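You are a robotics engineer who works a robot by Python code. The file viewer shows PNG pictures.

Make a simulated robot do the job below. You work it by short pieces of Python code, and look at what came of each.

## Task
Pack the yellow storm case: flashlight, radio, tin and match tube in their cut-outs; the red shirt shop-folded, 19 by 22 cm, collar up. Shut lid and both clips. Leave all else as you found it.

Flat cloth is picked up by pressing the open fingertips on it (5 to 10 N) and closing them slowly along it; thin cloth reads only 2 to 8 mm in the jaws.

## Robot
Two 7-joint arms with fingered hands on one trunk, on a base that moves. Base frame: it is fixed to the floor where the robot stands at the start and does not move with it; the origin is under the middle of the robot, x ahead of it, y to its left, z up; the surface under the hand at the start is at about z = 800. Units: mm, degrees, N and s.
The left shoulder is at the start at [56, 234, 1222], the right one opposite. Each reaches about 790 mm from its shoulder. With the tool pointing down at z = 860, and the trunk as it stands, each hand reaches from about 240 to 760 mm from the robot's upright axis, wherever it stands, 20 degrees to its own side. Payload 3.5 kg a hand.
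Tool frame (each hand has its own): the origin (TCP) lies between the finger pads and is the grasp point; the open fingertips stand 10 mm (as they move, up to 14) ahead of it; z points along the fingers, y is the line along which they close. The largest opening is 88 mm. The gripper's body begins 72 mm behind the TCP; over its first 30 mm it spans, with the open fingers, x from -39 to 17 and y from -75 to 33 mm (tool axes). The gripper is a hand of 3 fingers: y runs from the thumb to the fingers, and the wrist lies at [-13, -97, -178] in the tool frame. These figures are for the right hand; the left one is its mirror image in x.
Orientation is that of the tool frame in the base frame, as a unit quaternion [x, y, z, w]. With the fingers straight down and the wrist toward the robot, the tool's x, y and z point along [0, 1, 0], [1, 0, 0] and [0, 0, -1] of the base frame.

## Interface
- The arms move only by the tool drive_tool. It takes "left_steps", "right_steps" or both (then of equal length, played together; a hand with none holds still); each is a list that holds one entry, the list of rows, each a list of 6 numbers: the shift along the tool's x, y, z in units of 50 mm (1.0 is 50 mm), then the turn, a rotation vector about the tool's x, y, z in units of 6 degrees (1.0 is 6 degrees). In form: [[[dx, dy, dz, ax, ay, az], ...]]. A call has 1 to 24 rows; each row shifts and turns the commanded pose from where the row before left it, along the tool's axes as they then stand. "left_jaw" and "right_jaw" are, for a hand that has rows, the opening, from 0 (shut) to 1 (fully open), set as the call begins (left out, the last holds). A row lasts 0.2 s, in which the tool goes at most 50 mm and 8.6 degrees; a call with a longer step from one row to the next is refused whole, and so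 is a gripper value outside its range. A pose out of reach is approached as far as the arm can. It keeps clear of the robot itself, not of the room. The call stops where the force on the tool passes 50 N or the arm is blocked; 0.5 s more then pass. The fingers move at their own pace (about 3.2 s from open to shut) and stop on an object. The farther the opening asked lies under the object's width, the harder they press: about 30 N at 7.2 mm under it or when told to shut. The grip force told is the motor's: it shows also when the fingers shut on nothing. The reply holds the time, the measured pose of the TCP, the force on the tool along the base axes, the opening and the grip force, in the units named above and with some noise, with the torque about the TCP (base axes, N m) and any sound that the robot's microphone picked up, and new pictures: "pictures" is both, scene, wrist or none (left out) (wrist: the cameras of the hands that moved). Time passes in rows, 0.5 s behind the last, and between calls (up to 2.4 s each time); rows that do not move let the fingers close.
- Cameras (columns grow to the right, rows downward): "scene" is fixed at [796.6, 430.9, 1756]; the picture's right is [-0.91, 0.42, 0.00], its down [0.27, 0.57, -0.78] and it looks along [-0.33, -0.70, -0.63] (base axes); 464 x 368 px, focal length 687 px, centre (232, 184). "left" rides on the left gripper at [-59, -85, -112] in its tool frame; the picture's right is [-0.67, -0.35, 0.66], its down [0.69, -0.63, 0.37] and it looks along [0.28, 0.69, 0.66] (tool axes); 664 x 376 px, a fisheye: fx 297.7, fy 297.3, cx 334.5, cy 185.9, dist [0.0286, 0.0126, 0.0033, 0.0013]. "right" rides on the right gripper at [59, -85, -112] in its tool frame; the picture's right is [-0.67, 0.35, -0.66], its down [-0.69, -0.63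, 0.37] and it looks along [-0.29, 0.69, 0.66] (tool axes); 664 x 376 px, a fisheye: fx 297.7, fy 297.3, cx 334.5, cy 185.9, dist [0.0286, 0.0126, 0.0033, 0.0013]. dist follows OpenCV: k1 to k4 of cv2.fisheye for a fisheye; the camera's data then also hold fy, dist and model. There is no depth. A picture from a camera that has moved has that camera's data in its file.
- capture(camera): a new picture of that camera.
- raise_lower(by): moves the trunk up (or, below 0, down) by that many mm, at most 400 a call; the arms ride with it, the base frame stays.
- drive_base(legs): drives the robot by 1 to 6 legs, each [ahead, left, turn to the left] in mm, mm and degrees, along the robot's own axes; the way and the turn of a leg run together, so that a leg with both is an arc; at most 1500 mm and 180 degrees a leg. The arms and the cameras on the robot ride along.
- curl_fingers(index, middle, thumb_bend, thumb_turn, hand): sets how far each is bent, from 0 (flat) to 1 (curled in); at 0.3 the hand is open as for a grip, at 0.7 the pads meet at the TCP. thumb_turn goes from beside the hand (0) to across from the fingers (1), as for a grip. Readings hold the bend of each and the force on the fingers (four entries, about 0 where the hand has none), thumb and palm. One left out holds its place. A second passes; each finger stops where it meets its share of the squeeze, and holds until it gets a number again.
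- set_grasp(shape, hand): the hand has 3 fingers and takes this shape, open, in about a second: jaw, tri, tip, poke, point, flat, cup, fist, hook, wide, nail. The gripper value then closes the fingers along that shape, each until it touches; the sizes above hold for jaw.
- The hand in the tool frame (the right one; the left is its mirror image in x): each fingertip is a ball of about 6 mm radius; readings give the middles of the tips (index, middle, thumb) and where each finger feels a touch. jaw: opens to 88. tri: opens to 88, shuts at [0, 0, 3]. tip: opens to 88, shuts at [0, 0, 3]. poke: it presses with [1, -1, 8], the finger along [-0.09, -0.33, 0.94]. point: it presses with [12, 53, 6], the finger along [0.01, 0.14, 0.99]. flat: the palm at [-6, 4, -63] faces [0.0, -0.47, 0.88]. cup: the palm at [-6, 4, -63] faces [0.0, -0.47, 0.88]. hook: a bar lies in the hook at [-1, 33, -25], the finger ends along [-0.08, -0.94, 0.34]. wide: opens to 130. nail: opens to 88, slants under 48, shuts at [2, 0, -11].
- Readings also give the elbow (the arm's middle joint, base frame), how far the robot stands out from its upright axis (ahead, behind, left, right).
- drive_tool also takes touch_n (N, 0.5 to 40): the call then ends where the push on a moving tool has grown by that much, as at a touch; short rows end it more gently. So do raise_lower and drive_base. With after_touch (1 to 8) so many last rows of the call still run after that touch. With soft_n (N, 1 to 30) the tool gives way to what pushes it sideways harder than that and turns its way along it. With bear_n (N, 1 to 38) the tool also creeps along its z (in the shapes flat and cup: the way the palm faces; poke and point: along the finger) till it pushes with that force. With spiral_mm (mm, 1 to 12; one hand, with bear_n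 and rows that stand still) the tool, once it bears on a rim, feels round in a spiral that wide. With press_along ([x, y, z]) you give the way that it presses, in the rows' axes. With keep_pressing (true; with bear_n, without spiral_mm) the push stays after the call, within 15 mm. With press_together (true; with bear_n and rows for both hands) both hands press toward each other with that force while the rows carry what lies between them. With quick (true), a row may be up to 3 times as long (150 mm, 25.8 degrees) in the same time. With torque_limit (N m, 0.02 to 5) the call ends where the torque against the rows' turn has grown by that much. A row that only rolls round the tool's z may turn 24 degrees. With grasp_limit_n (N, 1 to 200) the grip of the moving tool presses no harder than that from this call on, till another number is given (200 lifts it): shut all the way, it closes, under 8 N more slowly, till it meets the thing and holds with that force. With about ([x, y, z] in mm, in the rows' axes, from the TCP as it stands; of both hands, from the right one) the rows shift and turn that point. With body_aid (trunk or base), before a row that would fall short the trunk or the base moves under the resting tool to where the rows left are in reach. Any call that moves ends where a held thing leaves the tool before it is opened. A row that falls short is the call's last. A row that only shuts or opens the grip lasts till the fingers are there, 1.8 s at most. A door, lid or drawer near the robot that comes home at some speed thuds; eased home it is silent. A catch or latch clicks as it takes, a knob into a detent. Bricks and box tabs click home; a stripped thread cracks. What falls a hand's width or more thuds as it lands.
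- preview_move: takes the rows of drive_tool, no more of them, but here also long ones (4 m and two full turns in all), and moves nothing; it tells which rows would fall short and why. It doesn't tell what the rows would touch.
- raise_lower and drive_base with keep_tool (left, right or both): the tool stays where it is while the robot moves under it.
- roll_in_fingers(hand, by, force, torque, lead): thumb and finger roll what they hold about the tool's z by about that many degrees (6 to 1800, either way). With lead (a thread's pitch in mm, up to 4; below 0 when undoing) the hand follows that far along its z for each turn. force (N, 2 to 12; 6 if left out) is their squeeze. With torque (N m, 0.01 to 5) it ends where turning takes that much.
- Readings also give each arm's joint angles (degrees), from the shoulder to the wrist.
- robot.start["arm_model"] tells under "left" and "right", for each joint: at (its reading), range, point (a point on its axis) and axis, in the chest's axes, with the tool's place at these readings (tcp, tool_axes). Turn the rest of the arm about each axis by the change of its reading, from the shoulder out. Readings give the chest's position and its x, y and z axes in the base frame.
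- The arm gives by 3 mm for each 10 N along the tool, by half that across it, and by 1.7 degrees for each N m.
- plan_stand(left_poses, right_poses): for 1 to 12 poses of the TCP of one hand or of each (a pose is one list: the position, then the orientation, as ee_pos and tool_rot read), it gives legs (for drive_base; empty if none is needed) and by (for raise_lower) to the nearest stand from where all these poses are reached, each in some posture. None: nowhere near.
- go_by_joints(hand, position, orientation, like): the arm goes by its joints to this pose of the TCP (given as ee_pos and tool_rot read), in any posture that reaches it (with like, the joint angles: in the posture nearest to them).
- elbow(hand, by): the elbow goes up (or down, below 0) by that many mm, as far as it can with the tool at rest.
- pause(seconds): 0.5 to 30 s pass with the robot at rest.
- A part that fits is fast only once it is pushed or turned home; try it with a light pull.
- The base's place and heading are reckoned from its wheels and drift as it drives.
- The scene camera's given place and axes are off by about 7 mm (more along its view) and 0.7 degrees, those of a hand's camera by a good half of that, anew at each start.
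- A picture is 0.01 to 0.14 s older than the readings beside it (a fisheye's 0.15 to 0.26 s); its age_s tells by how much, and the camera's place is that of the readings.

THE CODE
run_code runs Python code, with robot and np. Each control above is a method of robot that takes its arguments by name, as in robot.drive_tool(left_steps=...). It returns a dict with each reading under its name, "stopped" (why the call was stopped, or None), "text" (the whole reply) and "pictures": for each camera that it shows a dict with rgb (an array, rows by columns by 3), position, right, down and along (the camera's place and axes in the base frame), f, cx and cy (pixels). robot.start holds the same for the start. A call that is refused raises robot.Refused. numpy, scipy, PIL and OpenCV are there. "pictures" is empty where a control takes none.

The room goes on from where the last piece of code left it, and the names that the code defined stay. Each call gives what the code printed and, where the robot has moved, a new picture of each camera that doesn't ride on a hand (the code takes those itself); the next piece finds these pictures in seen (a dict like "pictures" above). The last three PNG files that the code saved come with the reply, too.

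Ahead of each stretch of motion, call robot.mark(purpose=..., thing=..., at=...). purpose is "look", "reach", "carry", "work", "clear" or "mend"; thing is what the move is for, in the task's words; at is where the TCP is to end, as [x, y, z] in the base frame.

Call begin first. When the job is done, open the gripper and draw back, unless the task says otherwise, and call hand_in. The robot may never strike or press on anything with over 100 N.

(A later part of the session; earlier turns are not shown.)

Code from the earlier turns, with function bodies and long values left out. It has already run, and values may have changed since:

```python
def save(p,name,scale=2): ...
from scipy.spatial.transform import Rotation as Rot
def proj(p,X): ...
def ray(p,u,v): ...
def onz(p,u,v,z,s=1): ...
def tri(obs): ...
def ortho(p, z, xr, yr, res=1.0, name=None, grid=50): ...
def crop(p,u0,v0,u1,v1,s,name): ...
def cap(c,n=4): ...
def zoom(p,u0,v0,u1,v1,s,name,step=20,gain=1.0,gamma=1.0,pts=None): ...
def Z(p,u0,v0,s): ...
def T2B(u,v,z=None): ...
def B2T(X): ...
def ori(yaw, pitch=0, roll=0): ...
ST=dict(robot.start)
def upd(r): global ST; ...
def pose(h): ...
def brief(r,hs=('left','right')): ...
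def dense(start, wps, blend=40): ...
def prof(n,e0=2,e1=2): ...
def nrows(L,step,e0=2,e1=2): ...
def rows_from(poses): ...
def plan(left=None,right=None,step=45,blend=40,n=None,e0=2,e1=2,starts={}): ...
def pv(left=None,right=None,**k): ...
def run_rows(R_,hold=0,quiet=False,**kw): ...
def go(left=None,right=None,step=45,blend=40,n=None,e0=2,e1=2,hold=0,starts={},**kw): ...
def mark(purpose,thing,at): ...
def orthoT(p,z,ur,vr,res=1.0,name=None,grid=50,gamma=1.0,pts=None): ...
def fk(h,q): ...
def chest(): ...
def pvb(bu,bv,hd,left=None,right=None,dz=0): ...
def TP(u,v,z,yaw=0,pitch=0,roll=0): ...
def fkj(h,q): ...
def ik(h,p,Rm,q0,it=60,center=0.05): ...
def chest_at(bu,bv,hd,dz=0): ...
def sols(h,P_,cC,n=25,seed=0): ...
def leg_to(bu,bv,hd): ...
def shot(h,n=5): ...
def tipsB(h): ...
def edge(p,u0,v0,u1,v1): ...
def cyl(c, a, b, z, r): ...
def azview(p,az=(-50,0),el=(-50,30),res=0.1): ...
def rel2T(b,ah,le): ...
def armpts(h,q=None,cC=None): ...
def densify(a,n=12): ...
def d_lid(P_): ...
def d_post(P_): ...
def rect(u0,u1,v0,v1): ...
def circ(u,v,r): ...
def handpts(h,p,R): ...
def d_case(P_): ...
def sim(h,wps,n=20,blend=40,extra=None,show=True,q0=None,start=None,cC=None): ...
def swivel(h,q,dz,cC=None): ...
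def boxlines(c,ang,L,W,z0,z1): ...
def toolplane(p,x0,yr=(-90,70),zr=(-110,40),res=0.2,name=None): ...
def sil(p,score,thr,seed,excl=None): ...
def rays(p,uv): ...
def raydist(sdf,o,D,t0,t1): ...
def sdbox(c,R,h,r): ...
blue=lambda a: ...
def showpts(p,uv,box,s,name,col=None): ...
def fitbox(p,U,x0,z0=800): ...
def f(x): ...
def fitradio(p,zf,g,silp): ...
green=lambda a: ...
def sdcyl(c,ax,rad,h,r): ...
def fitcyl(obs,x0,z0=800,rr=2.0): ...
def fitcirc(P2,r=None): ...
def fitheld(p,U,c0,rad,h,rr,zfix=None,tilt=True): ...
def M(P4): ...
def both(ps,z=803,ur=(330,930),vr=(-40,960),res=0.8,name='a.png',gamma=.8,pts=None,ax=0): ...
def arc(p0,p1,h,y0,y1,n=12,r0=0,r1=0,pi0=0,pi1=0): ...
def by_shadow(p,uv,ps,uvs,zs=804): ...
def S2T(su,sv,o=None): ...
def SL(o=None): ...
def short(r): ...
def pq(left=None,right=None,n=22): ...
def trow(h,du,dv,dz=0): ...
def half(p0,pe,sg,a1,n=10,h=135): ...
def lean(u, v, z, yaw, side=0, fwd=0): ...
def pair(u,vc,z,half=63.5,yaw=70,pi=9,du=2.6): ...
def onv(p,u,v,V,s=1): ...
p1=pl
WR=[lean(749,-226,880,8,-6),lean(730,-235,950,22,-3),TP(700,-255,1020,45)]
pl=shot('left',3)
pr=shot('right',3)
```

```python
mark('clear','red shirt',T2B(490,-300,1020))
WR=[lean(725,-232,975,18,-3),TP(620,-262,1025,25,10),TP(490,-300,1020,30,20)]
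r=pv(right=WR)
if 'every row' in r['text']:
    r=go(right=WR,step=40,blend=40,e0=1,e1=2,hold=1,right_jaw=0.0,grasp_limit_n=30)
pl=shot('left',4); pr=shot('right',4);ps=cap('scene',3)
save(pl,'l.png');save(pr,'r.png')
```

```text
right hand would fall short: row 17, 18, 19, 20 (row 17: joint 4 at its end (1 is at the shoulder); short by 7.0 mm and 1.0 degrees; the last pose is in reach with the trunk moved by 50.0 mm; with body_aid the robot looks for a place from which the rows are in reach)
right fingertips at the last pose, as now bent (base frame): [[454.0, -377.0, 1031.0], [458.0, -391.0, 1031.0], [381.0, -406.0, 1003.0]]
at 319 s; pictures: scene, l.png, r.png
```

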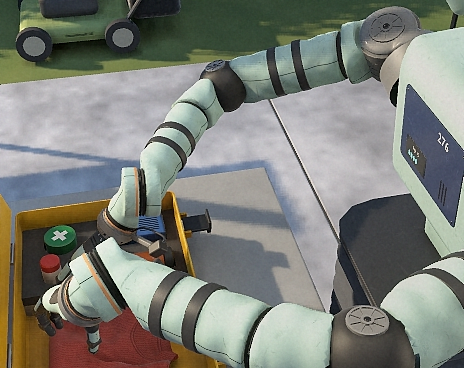

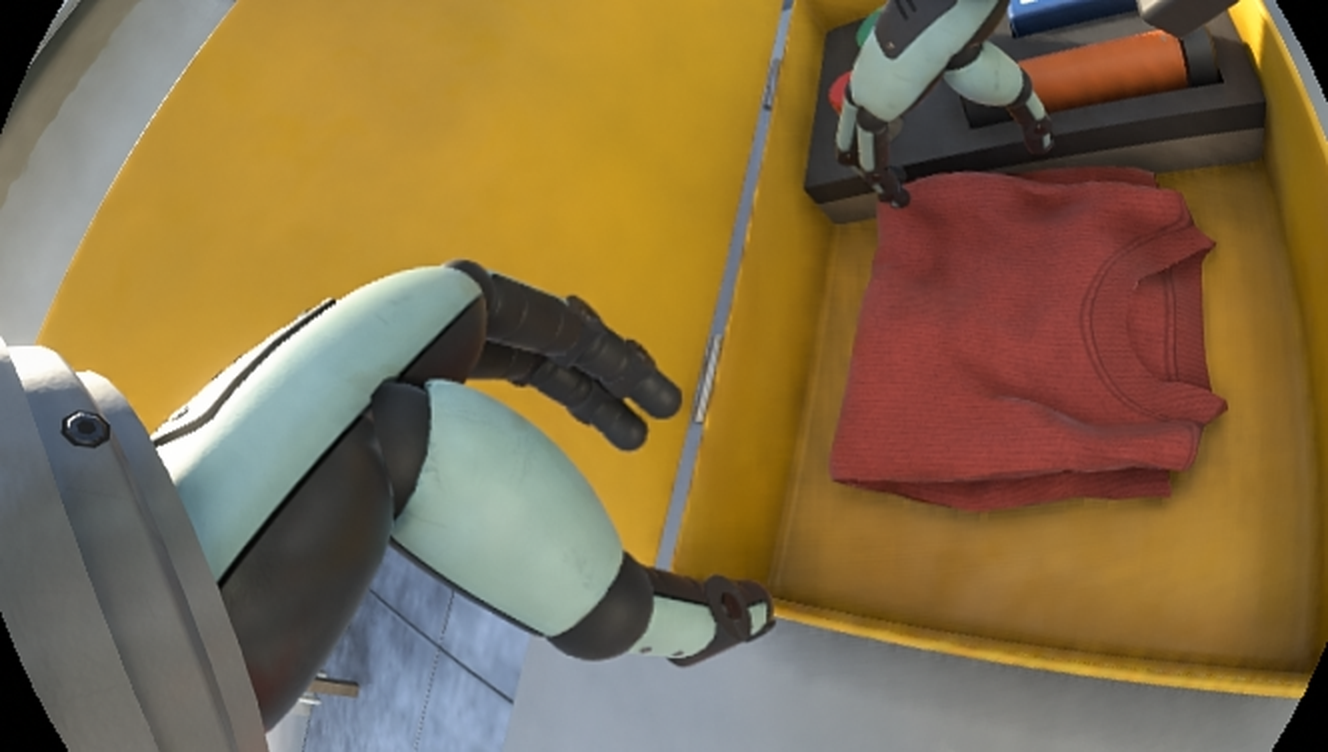

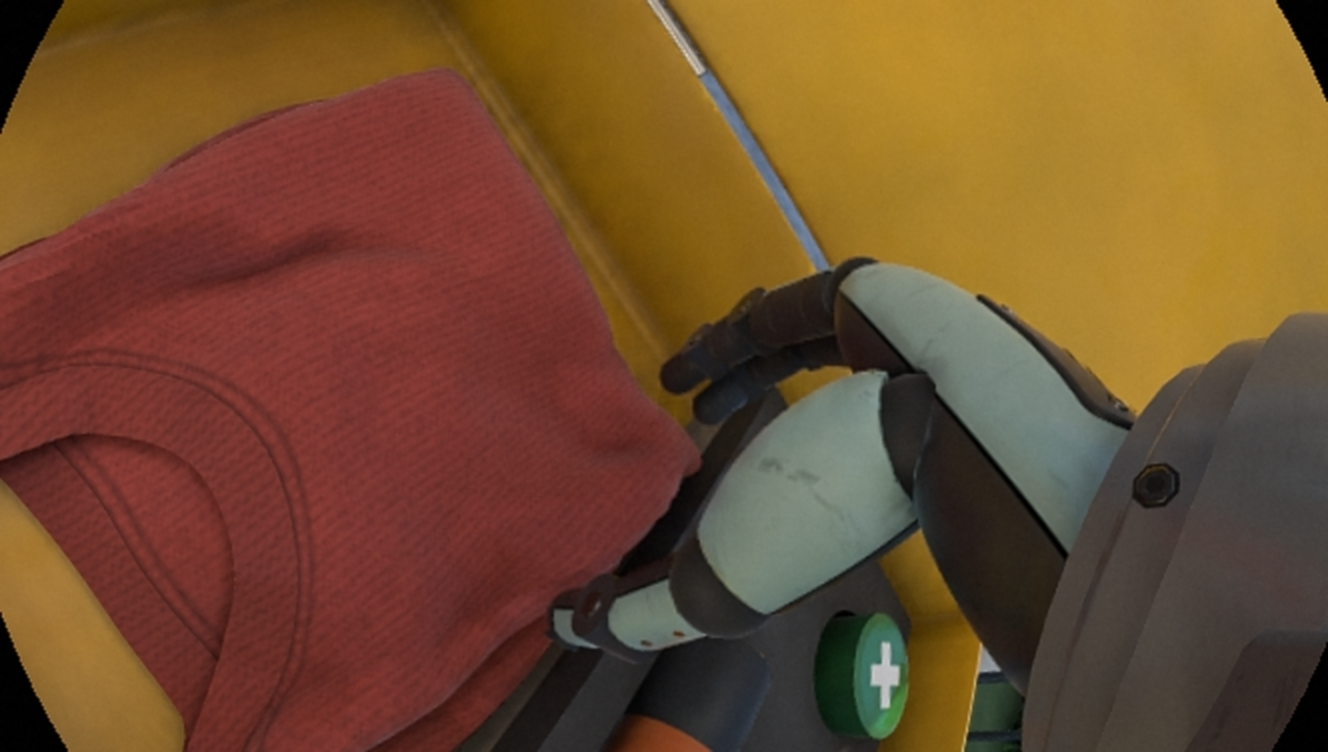

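```python
for end in [TP(505,-215,985,40,12),TP(510,-200,985,40,5),TP(520,-200,985,40,0)]:
    WR=[lean(725,-230,970,18,-3),TP(620,-222,995,30,5),end]
    t=pq(right=WR);print(t)
    if 'every row' in t: break
if 'every row' in t:
    r=go(right=WR,step=40,blend=40,e0=1,e1=2,hold=1,right_jaw=0.05)
pl=shot('left',4); pr=shot('right',4);ps=cap('scene',3)
save(pl,'l.png');save(pr,'r.png')
```

```text
every row is in reach
t 322.1 stopped: None
  right pos [ 450.3 -314.3  984.4] T [ 505.1 -215.6  984.4] yaw 28.2 z [0.186, 0.097, -0.978] F [-0.7, 0.1, 1.4] w 3.1 gf 0.0 ff [0.0, 0.1, 0.1, 0.0, 0.1, 0.1]
   right joints allow a turn about the tool's z of: [0.0, -300.0]
at 322 s; pictures: scene, l.png, r.png
```

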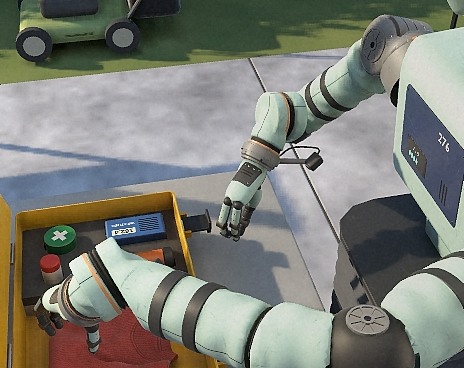

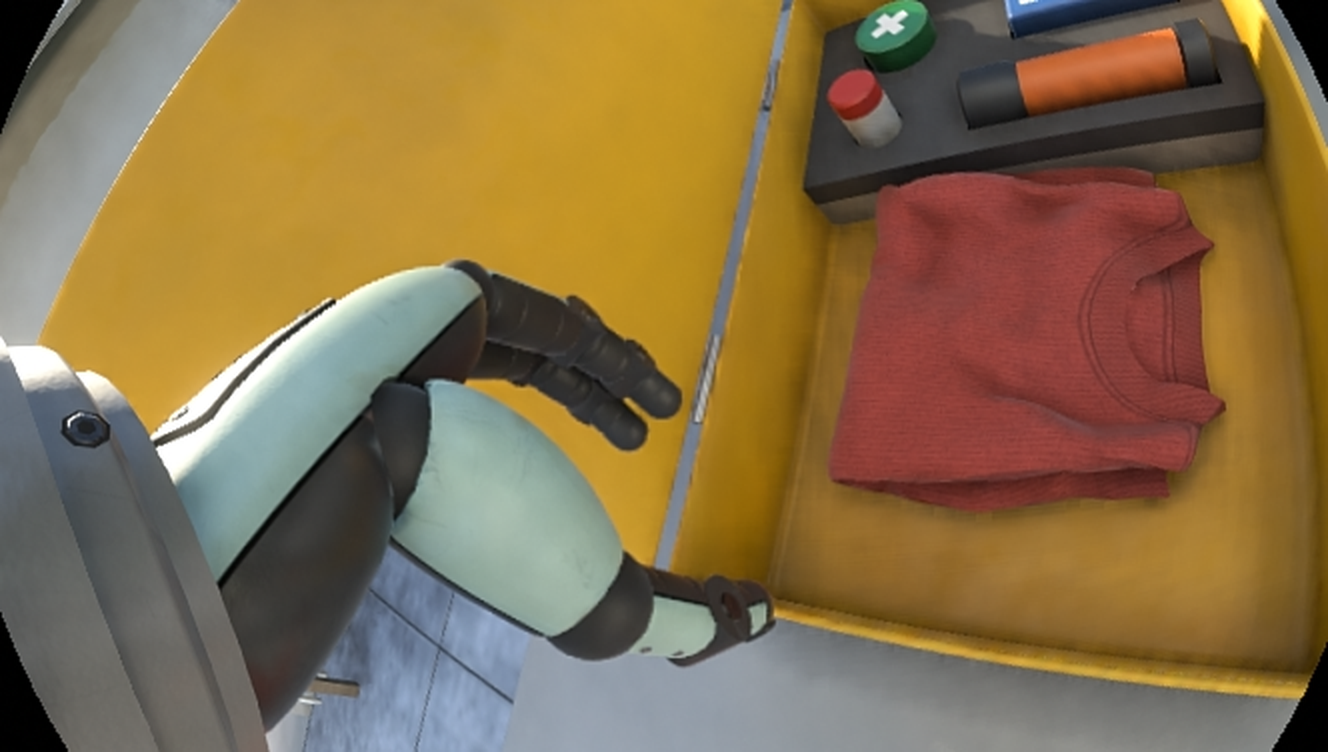

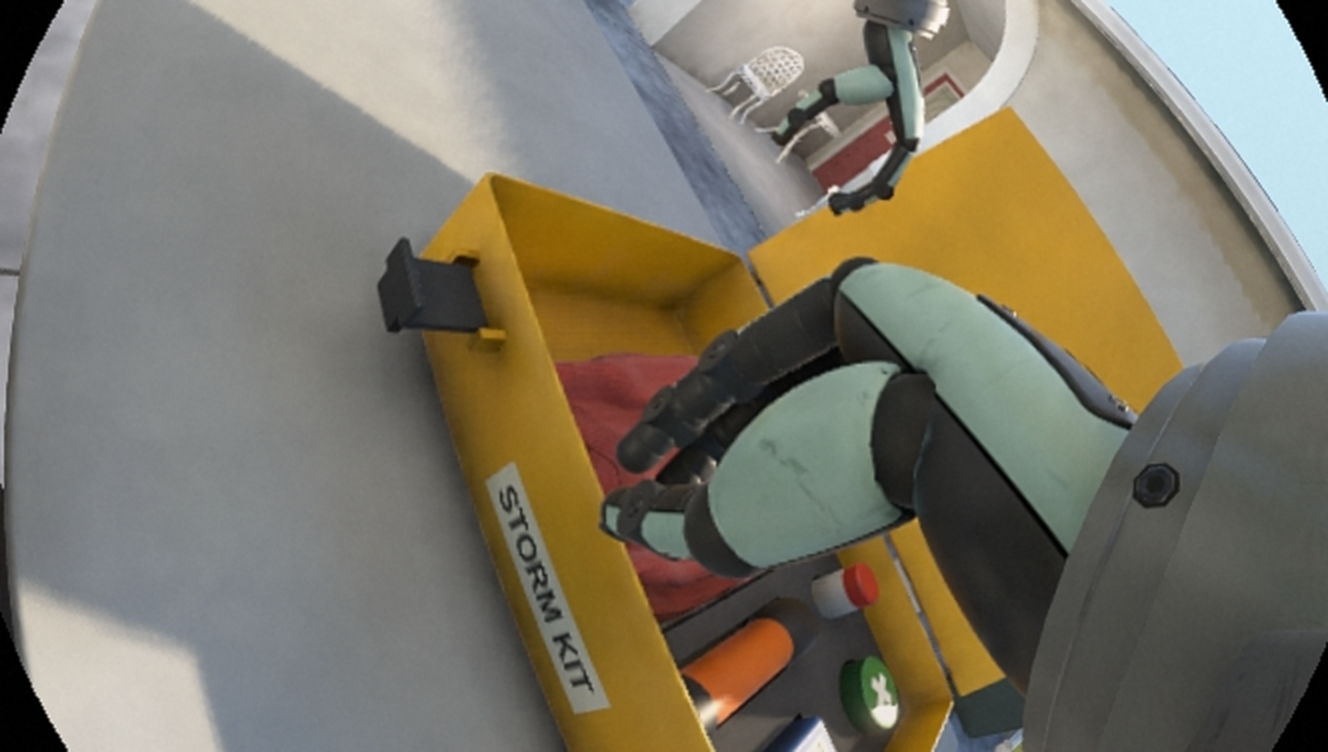

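```python
def camat(p,pos,R):
    p0,R0=p['tool'];q=dict(p);D=R*R0.inv()
    q['position']=np.array(pos)+D.apply(np.array(p['position'])-p0)
    for k in('right','down','along'): q[k]=D.apply(np.array(p[k]))
    return q
def Rfrom(yawb,z):
    z=np.array(z,float);z/=np.linalg.norm(z);y=np.array([np.cos(np.radians(yawb)),np.sin(np.radians(yawb)),0]);y[2]=-(y@z)/z[2];y/=np.linalg.norm(y)
    return Rot.from_matrix(np.stack([np.cross(y,z),y,z],1))
q1=camat(pr,[634.4,-386.8,1019.9],Rfrom(38.6,[-0.009,0,-1]));print(B2T(q1['position']))
for nm,obs in [('top-left',[(pr,1010,107,2),(q1,1070,10,2)]),('bottom-left',[(pr,750,251,2),(q1,690,185,2)]),('rim FL',[(pr,489,175,2),(q1,255,49,2)]),('rim BL',[(pr,740,256,2),(q1,680,187,2)]),('clip lip top L',[(pr,404,238,2),(q1,120,106,2)]),('clip lip top R',[(pr,420,303,2),(q1,94,176,2)])]:
    X,e=tri(obs);print(nm,B2T(X).round(1),e)
def onu(p,u,v,U,s=1):
    if s!=1: u=(u+.5)/s-.5;v=(v+.5)/s-.5
    o=B2T(p['position']);d=B2T(np.array(p['position'])+100*ray(p,u,v))-o;return o+d*(U-o[0])/d[0]
for U in (950,960,970): print(U,onu(pl,42,342,U,2).round(0),onu(pl,237,2,U,2).round(0),onu(pr,1010,107,U,2).round(0),onu(pr,1183,365,U,2).round(0))
for z in (903,907,911): print(z,[B2T(onz(pl,*a,z,2)).round(0) for a in [(655,562),(672,566),(768,85),(706,380)]])
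zoom(pr,170,70,300,200,8,'a.png',gamma=.6);zoom(pr,340,30,540,170,6,'b.png',gamma=.7)
```

```text
[ 601.3 -277.1 1132.7]
top-left [ 963.3    6.7 1195. ] [0.0, 0.0]
bottom-left [877.1   0.9 908.1] [1.3, 1.3]
rim FL [575.9  -9.7 901.4] [0.4, 0.4]
rim BL [875.6   3.3 898.4] [0.3, 0.3]
clip lip top L [520.5 -56.8 887.2] [0.2, 0.2]
clip lip top R [521.6 -95.5 885.6] [2.2, 2.2]
950 [ 950.  -12. 1193.] [ 950. -188. 1195.] [ 950.    1. 1192.] [ 950. -280. 1193.]
960 [ 960.  -12. 1196.] [ 960. -194. 1197.] [ 960.    5. 1194.] [ 960. -281. 1195.]
970 [ 970.  -12. 1198.] [ 970. -200. 1199.] [ 970.   10. 1196.] [ 970. -282. 1197.]
903 [array([884.,  -6., 903.]), array([872.,  -6., 903.]), array([ 880., -331.,  903.]), array([ 878., -107.,  903.])]
907 [array([881.,  -6., 907.]), array([869.,  -6., 907.]), array([ 876., -325.,  907.]), array([ 875., -105.,  907.])]
911 [array([877.,  -6., 911.]), array([865.,  -6., 911.]), array([ 873., -320.,  911.]), array([ 871., -103.,  911.])]
at 322 s; pictures: a.png, b.png
```

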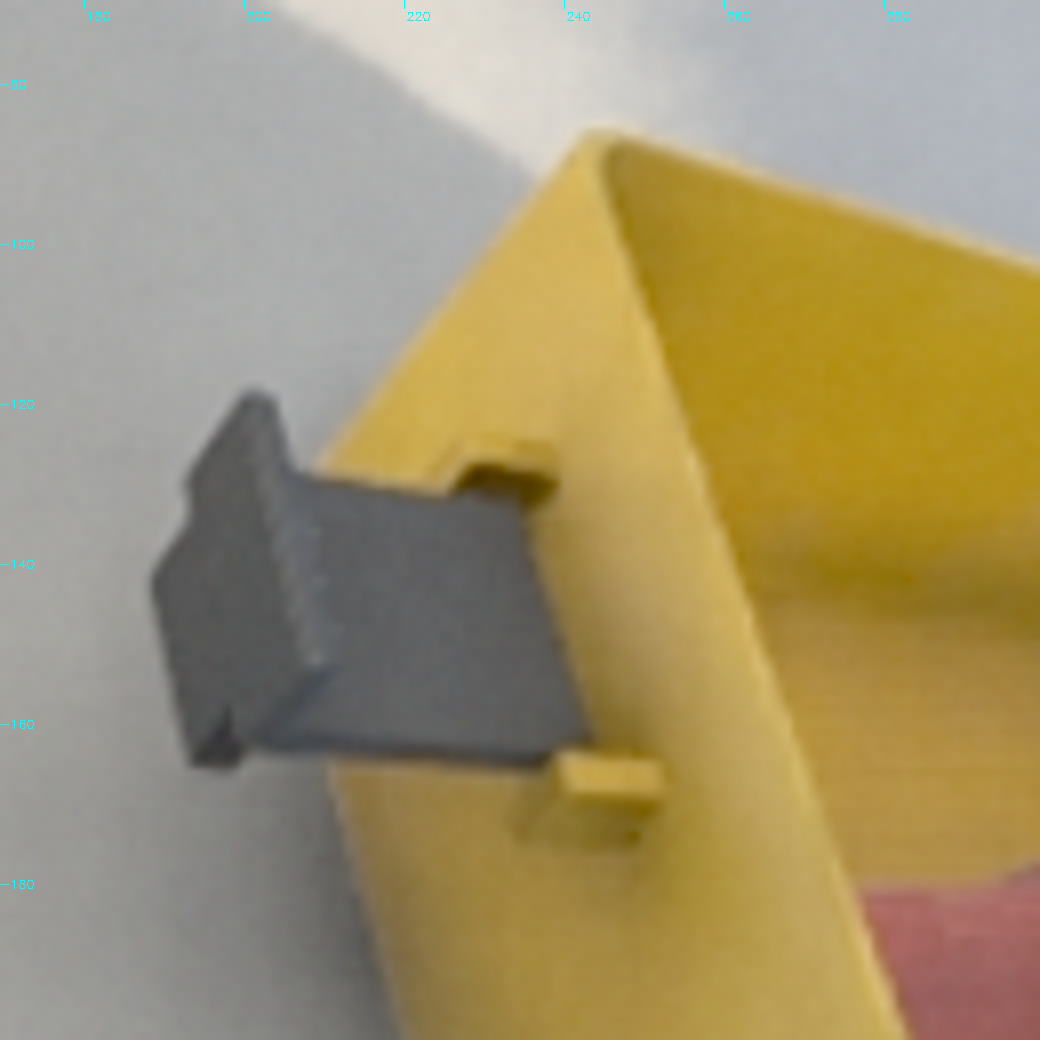

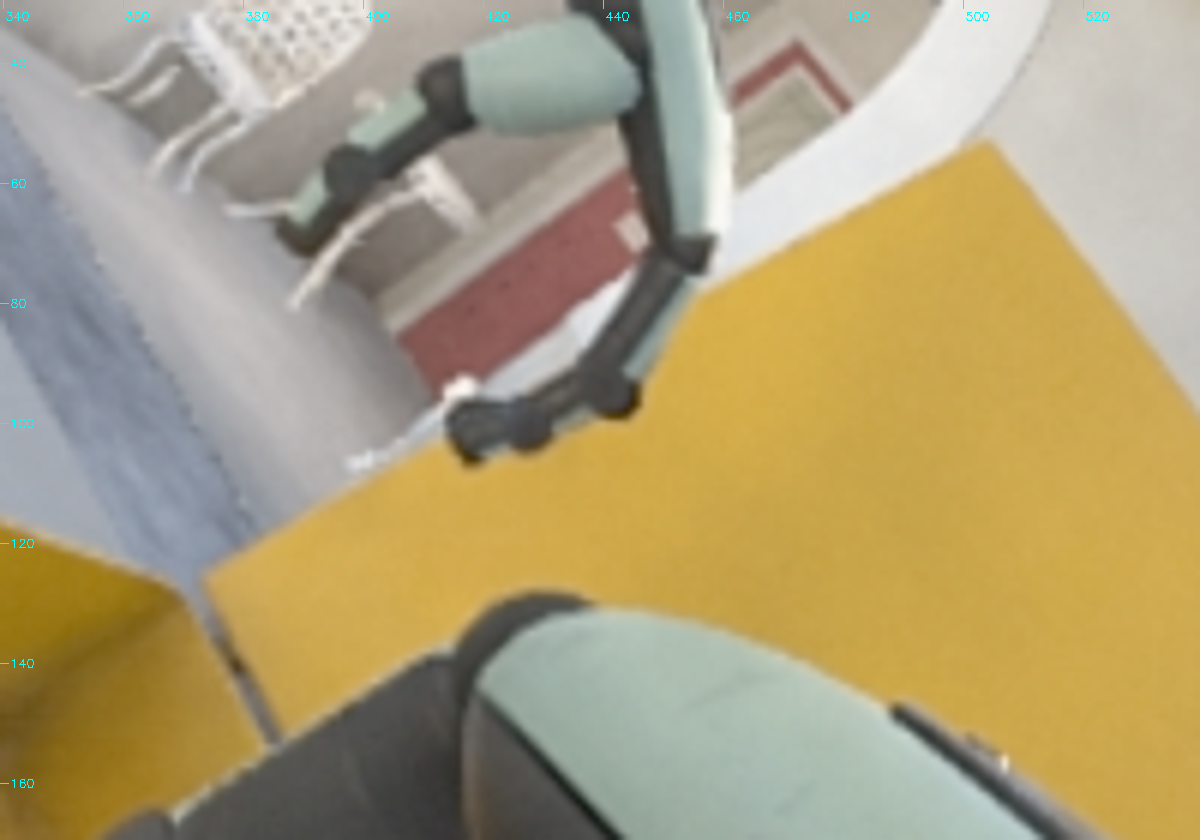

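```python
eu=T2B(1,0,0)-T2B(0,0,0);ev=T2B(0,1,0)-T2B(0,0,0);ez=np.array([0,0,1.])
def shake(hd,down=0,roll=0):
    c,s=np.cos(np.radians(hd)),np.sin(np.radians(hd));z=c*eu+s*ev;y=-s*eu+c*ev
    R=Rot.from_matrix(np.stack([np.cross(y,z),y,z],1))
    return R*Rot.from_euler('y',down,degrees=True)*Rot.from_euler('z',roll,degrees=True)
print(B2T(shake(-55,10).apply([0,0,100])))
H=np.array([876.,904.])
def lidp(phi,r,vth,gap=0,a=23.5,hd=-55,down=0,roll=0):
    f=np.radians(phi);e=np.array([-np.cos(f),np.sin(f)]);n=np.array([-np.sin(f),-np.cos(f)])
    c=H+r*e+(6.5+gap)*n;R=shake(hd,down,roll)
    return T2B(c[0],vth,c[1])-R.apply([0,-a,2.5]),R
PRE=lidp(106,235,22,8.5);GR=lidp(106,235,-38,8.5)
A=[(T2B(790,30,1080),shake(-52,45,-35)),PRE]
print(B2T(PRE[0]),B2T(GR[0]))
ARC=[lidp(p,235,-38,0) for p in (100,90,80)]+[lidp(p,r_,-18,0,33) for p,r_ in((68,240),(55,245),(42,250),(30,255),(18,262),(8,268),(3,270))]
print(pq(left=A+[GR]))
print(pq(left=A+[GR]+ARC,n=24))
qs=sim('left',A+[GR]+ARC,22,blend=15)
print([ (j['range']) for j in robot.start['arm_model']['left']['joints']] if 'joints' in robot.start['arm_model']['left'] else robot.start['arm_model']['left'].keys())
```

```text
[ 56.5 -80.7 -17.4]
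[ 944.2   37.5 1134. ] [ 944.2  -22.5 1134. ]
every row is in reach
every row is in reach
[ 770.  -30. 1020.] [ 87.  46. -77.  72. 109. -56.  13.] e0 elb [ 483.  222. 1221.] arm-lid 218 post 944 | hand-lid 100 case 114
[ 772.  -24. 1026.] [ 86.  48. -77.  75. 104. -53.  27.] e0 elb [ 478.  233. 1223.] arm-lid 224 post 954 | hand-lid 94 case 119
[ 774.  -18. 1032.] [ 86.  50. -77.  78.  99. -52.  43.] e0 elb [ 473.  243. 1226.] arm-lid 231 post 964 | hand-lid 91 case 124
[ 776.  -12. 1038.] [ 86.  52. -78.  81.  93. -52.  59.] e0 elb [ 469.  251. 1229.] arm-lid 238 post 972 | hand-lid 90 case 131
[ 778.   -7. 1044.] [ 86.  54. -78.  83.  88. -53.  76.] e0 elb [ 465.  257. 1232.] arm-lid 245 post 979 | hand-lid 92 case 135
[ 780.   -1. 1049.] [ 86.  55. -77.  85.  84. -56.  93.] e0 elb [ 462.  262. 1233.] arm-lid 251 post 984 | hand-lid 93 case 138
[ 782.    5. 1055.] [ 86.  55. -76.  87.  82. -61. 109.] e0 elb [ 460.  265. 1234.] arm-lid 257 post 988 | hand-lid 94 case 143
[ 784.   11. 1061.] [ 86.  56. -75.  88.  81. -66. 124.] e0 elb [ 460.  266. 1234.] arm-lid 261 post 990 | hand-lid 100 case 147
[ 786.   17. 1067.] [ 86.  55. -74.  89.  82. -72. 138.] e0 elb [ 460.  265. 1235.] arm-lid 265 post 991 | hand-lid 109 case 152
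[ 788.   23. 1073.] [ 86.  55. -73.  89.  83. -77. 151.] e0 elb [ 462.  262. 1236.] arm-lid 267 post 990 | hand-lid 119 case 157
[ 790.   29. 1079.] [ 87.  54. -73.  88.  86. -83. 164.] e0 elb [ 464.  258. 1239.] arm-lid 268 post 988 | hand-lid 130 case 161
[ 816.   31. 1089.] [ 83.  54. -68.  87.  75. -74. 162.] e0 elb [ 461.  264. 1220.] arm-lid 258 post 992 | hand-lid 109 case 171
[ 849.   33. 1101.] [ 76.  52. -62.  83.  60. -60. 156.] e0 elb [ 459.  265. 1191.] arm-lid 241 post 994 | hand-lid 84 case 183
[ 881.   34. 1112.] [ 71.  48. -55.  76.  45. -44. 149.] e0 elb [ 460.  256. 1159.] arm-lid 219 post 994 | hand-lid 68 case 201
[ 914.   36. 1123.] [ 68.  41. -48.  63.  33. -25. 139.] e0 elb [ 466.  231. 1133.] arm-lid 194 post 991 | hand-lid 64 case 215
[ 943.   31. 1134.] [ 71.  33. -46.  44.  26.  -1. 129.] e0 elb [ 483.  188. 1132.] arm-lid 165 post 979 | hand-lid 52 case 203
[ 930.  -22. 1136.] [ 65.  24. -29.  51.  22. -12. 120.] e0 elb [ 477.  159. 1097.] arm-lid 152 post 936 | hand-lid 21 case 194
[ 860.  -22. 1136.] [ 50.  24. -18.  80.  20. -30. 121.] e0 elb [ 432.  183. 1030.] arm-lid 218 post 968 | hand-lid 43 case 194
[ 799.    3. 1121.] [ 38.  26. -14.  97.  22. -37. 120.] e0 elb [383. 208. 988.] arm-lid 277 post 1021 | hand-lid 102 case 182
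[ 738.    3. 1087.] [ 25.  22. -12. 109.  20. -38. 117.] e0 elb [324. 205. 947.] arm-lid 327 post 1054 | hand-lid 152 case 149
[ 688.    3. 1038.] [ 13.  19. -13. 115.  15. -32. 112.] e0 elb [260. 197. 921.] arm-lid 362 post 1083 | hand-lid 187 case 103
[651.   3. 979.] [  3.  17. -14. 114.  10. -20. 106.] e0 elb [204. 188. 909.] arm-lid 383 post 1105 | hand-lid 207 case 65
[632.   3. 912.] [ -2.  15. -16. 105.   6.  -5.  99.] e0 elb [176. 179. 906.] arm-lid 398 post 1117 | hand-lid 217 case 9
dict_keys(['at', 'range', 'point', 'axis', 'slides', 'tcp', 'tool_axes'])
at 322 s; pictures: scene
```

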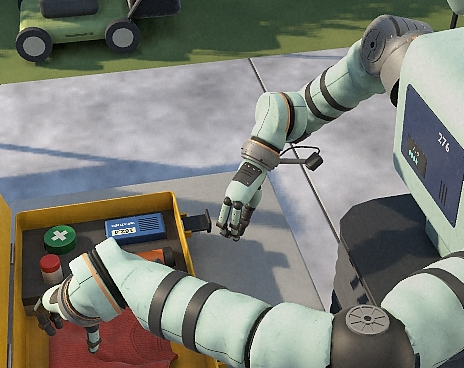

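```python
from scipy.spatial.transform import Slerp
R0=pose('left')[1];Rm=Slerp([0,1],Rot.concatenate([R0,PRE[1]]))(0.6)
A=[(T2B(835,35,1085),Rm),PRE]
sim('left',A,8,blend=30)
t=pq(left=A);print(t)
if 'every row' in t:
    mark('reach','lid',PRE[0])
    r=go(left=A,step=40,blend=30,e0=2,e1=2,hold=1,left_jaw=0.40)
pl=shot('left',3); pr=shot('right',3)
save(pl,'l.png');zoom(pr,380,0,580,160,6,'b.png',gamma=.7)
p,R=pose('left');print([B2T(p+R.apply(t)).round(1) for t in ST['left_fingertips']],B2T(pl['position']))
```

```text
[ 770.  -30. 1020.] [ 87.  46. -77.  72. 109. -56.  13.] e0 elb [ 483.  222. 1221.] arm-lid 218 post 944 | hand-lid 100 case 114
[ 784.  -17. 1034.] [ 82.  49. -70.  71. 111. -51.  14.] e0 elb [ 473.  243. 1205.] arm-lid 218 post 971 | hand-lid 88 case 122
[ 797.   -3. 1047.] [ 76.  51. -63.  70. 113. -45.  16.] e0 elb [ 463.  259. 1187.] arm-lid 223 post 996 | hand-lid 77 case 131
[ 811.   11. 1061.] [ 71.  52. -57.  70. 114. -39.  18.] e0 elb [ 453.  271. 1169.] arm-lid 231 post 1018 | hand-lid 68 case 142
[ 824.   24. 1074.] [ 66.  52. -52.  70. 114. -32.  23.] e0 elb [ 444.  278. 1151.] arm-lid 239 post 1035 | hand-lid 61 case 155
[ 842.   35. 1088.] [ 63.  51. -48.  69. 112. -24.  28.] e0 elb [ 440.  278. 1136.] arm-lid 240 post 1043 | hand-lid 59 case 170
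[ 876.   36. 1103.] [ 64.  45. -45.  62. 110. -17.  34.] e0 elb [ 451.  255. 1126.] arm-lid 220 post 1029 | hand-lid 47 case 188
[ 910.   37. 1119.] [ 66.  40. -45.  54. 106.  -9.  42.] e0 elb [ 465.  227. 1124.] arm-lid 196 post 1010 | hand-lid 54 case 207
[ 944.   38. 1134.] [ 71.  33. -45.  43. 104.  -1.  49.] e0 elb [ 482.  189. 1131.] arm-lid 168 post 985 | hand-lid 51 case 204
every row is in reach
t 326.9 stopped: None
  left pos [ 931.5 -157.1 1133.9] T [ 943.9   36.7 1133.9] yaw 23.1 z [0.393, -0.92, -0.002] F [0.2, 0.2, -1.8] w 33.6 gf 0.1 ff [0.0, 0.0, 0.0, 0.0, 0.0, 0.1]
   left joints allow a turn about the tool's z of: [0.0, 0.0]
[array([ 965.4,   46.9, 1138.8]), array([ 963.6,   47.3, 1125. ]), array([ 926.3,   20.5, 1134.2])] [ 809.9   79.1 1191.5]
at 327 s; pictures: scene, l.png, b.png
```

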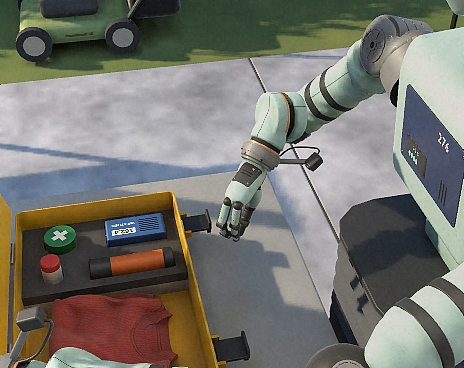

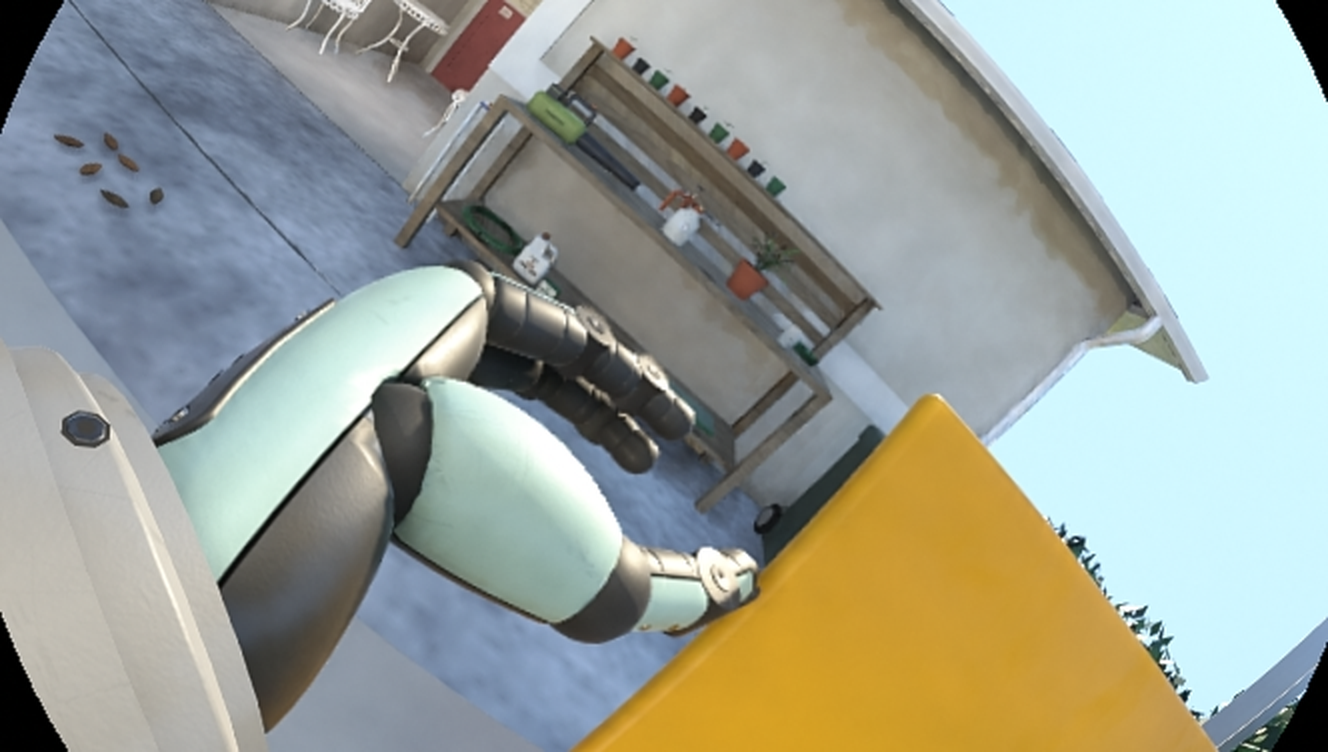

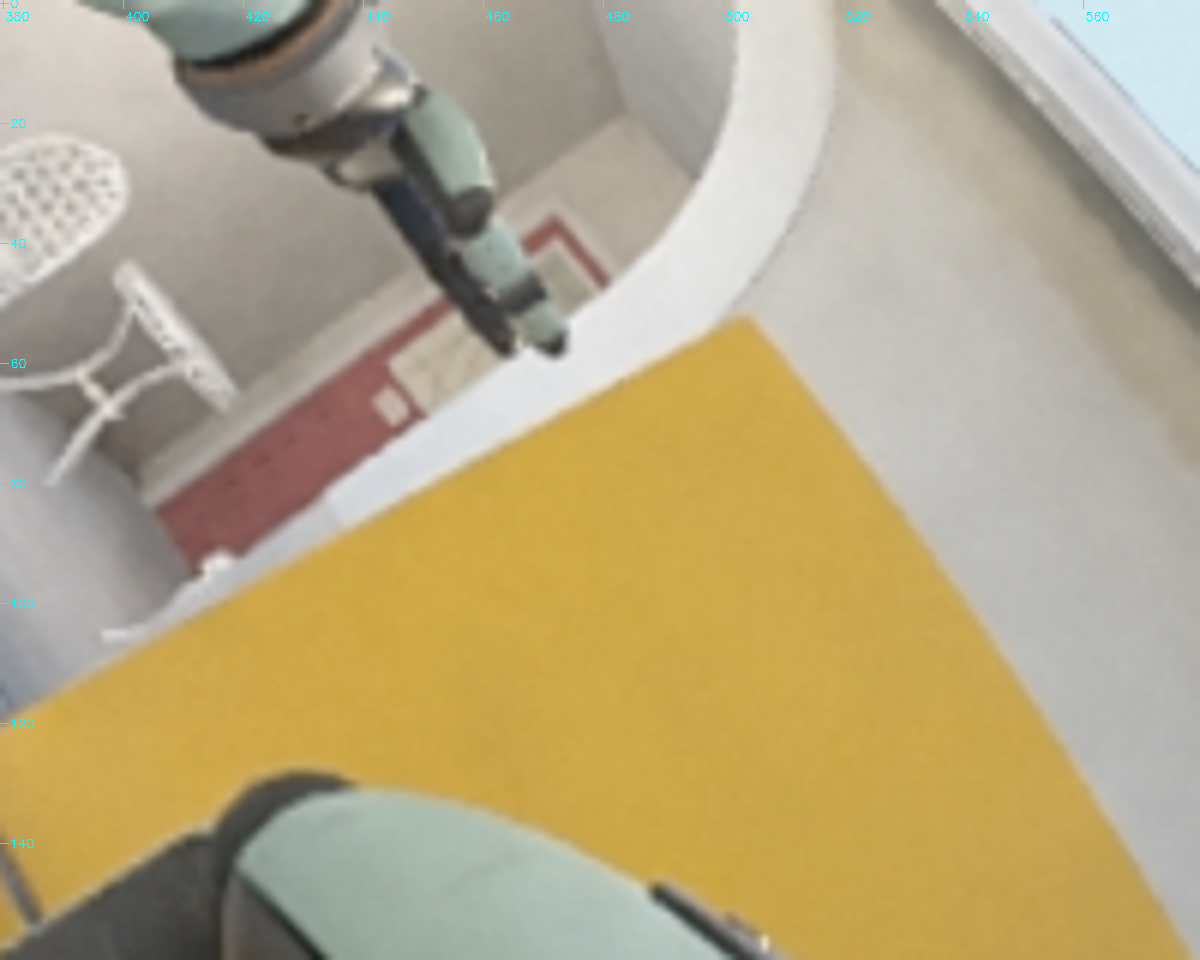

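```python
zoom(pl,420,170,520,260,9,'a.png',gamma=.8)
for a in [(940,394),(926,394)]:
    X,e=tri([(pl,*a,2),(pr,504.3,52.8)]);print(B2T(X).round(1),e)
for V in (0,3,6): print(V,[onv(pl,*a,V,2).round(1).tolist() for a in [(940,396),(926,394),(775,585),(762,575),(600,750),(577,748)]])
# how does the right camera place the left thumb?
p,R=pose('left');print(proj(pr,p+R.apply(ST['left_fingertips'][2])),(380+548/6,340/6))
```

```text
[ 951.1    3.  1192.8] [0.6, 0.6]
[ 953.3    4.2 1191.7] [1.0, 1.0]
0 [[955.5, 0.0, 1193.1], [962.0, 0.0, 1190.6], [936.8, 0.0, 1129.0], [945.3, 0.0, 1124.8], [917.6, 0.0, 1059.6], [924.7, 0.0, 1045.7]]
3 [[950.0, 3.0, 1193.0], [956.3, 3.0, 1190.7], [932.0, 3.0, 1131.4], [940.1, 3.0, 1127.3], [913.5, 3.0, 1064.6], [920.3, 3.0, 1051.3]]
6 [[944.5, 6.0, 1193.0], [950.5, 6.0, 1190.7], [927.2, 6.0, 1133.7], [935.0, 6.0, 1129.8], [909.4, 6.0, 1069.6], [916.0, 6.0, 1056.8]]
[473.2  57.6] (471.3333333333333, 56.666666666666664)
at 327 s; pictures: a.png
```

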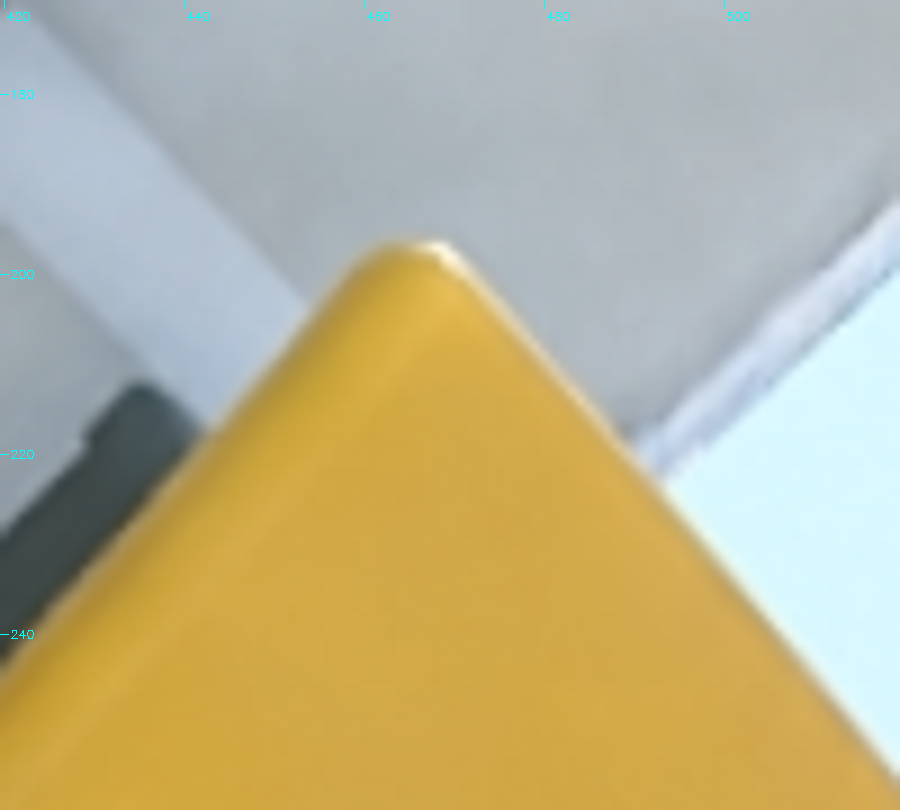

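```python
H=np.array([873.,904.])
mark('reach','lid',T2B(939.5,-26,1134))
R=shake(-55)
r=go(left=[(T2B(939.5,20,1134),R),(T2B(939.5,-26,1134),R)],step=14,blend=8,e0=1,e1=1)
pl=shot('left',2);save(pl,'l0.png')
mark('work','lid',lidp(76,235,-38,0,18)[0])
W=[lidp(p,235,-38,g,18) for p,g in((104,4),(98,3),(91,2),(84,0),(76,0))]
r=go(left=W,step=14,blend=12,e0=2,e1=2,left_jaw=0.27,hold=1)
pl=shot('left',2); pr=shot('right',2)
save(pl,'l.png');save(pr,'r.png')
p,R=pose('left');print([B2T(p+R.apply(t)).round(1) for t in ST['left_fingertips']])
```

```text
t 328.6 stopped: None
  left pos [ 915.1 -215.8 1133.9] T [ 939.9  -24.1 1133.9] yaw 23.2 z [0.394, -0.919, 0.003] F [1.2, 3.3, -1.3] w 34.7 gf 0.1 ff [2.5, 0.0, 0.1, 0.0, 0.1, 0.0]
   left joints allow a turn about the tool's z of: [0.0, -10.0]
t 330.7 stopped: stopped in row 9 (left hand): the held thing left the tool; the commanded pose is now the measured one
  left pos [ 817.8 -197.9 1134.9] T [ 841.   -26.5 1134.9] yaw 23.1 z [0.393, -0.92, -0.003] F [0.7, 0.8, -1.0] w 21.6 gf 0.1 ff [0.7, 0.0, 0.1, 0.1, 0.0, 0.0]
   left joints allow a turn about the tool's z of: [100.0, -10.0] | stopped in row 9 (left hand): the held thing left the tool; the commanded pose is now the measured one
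[array([ 858. ,  -19.2, 1139.8]), array([ 858. ,  -18.4, 1125.5]), array([ 827.9,  -39.7, 1135.1])]
at 331 s; pictures: scene, l0.png, l.png, r.png
```

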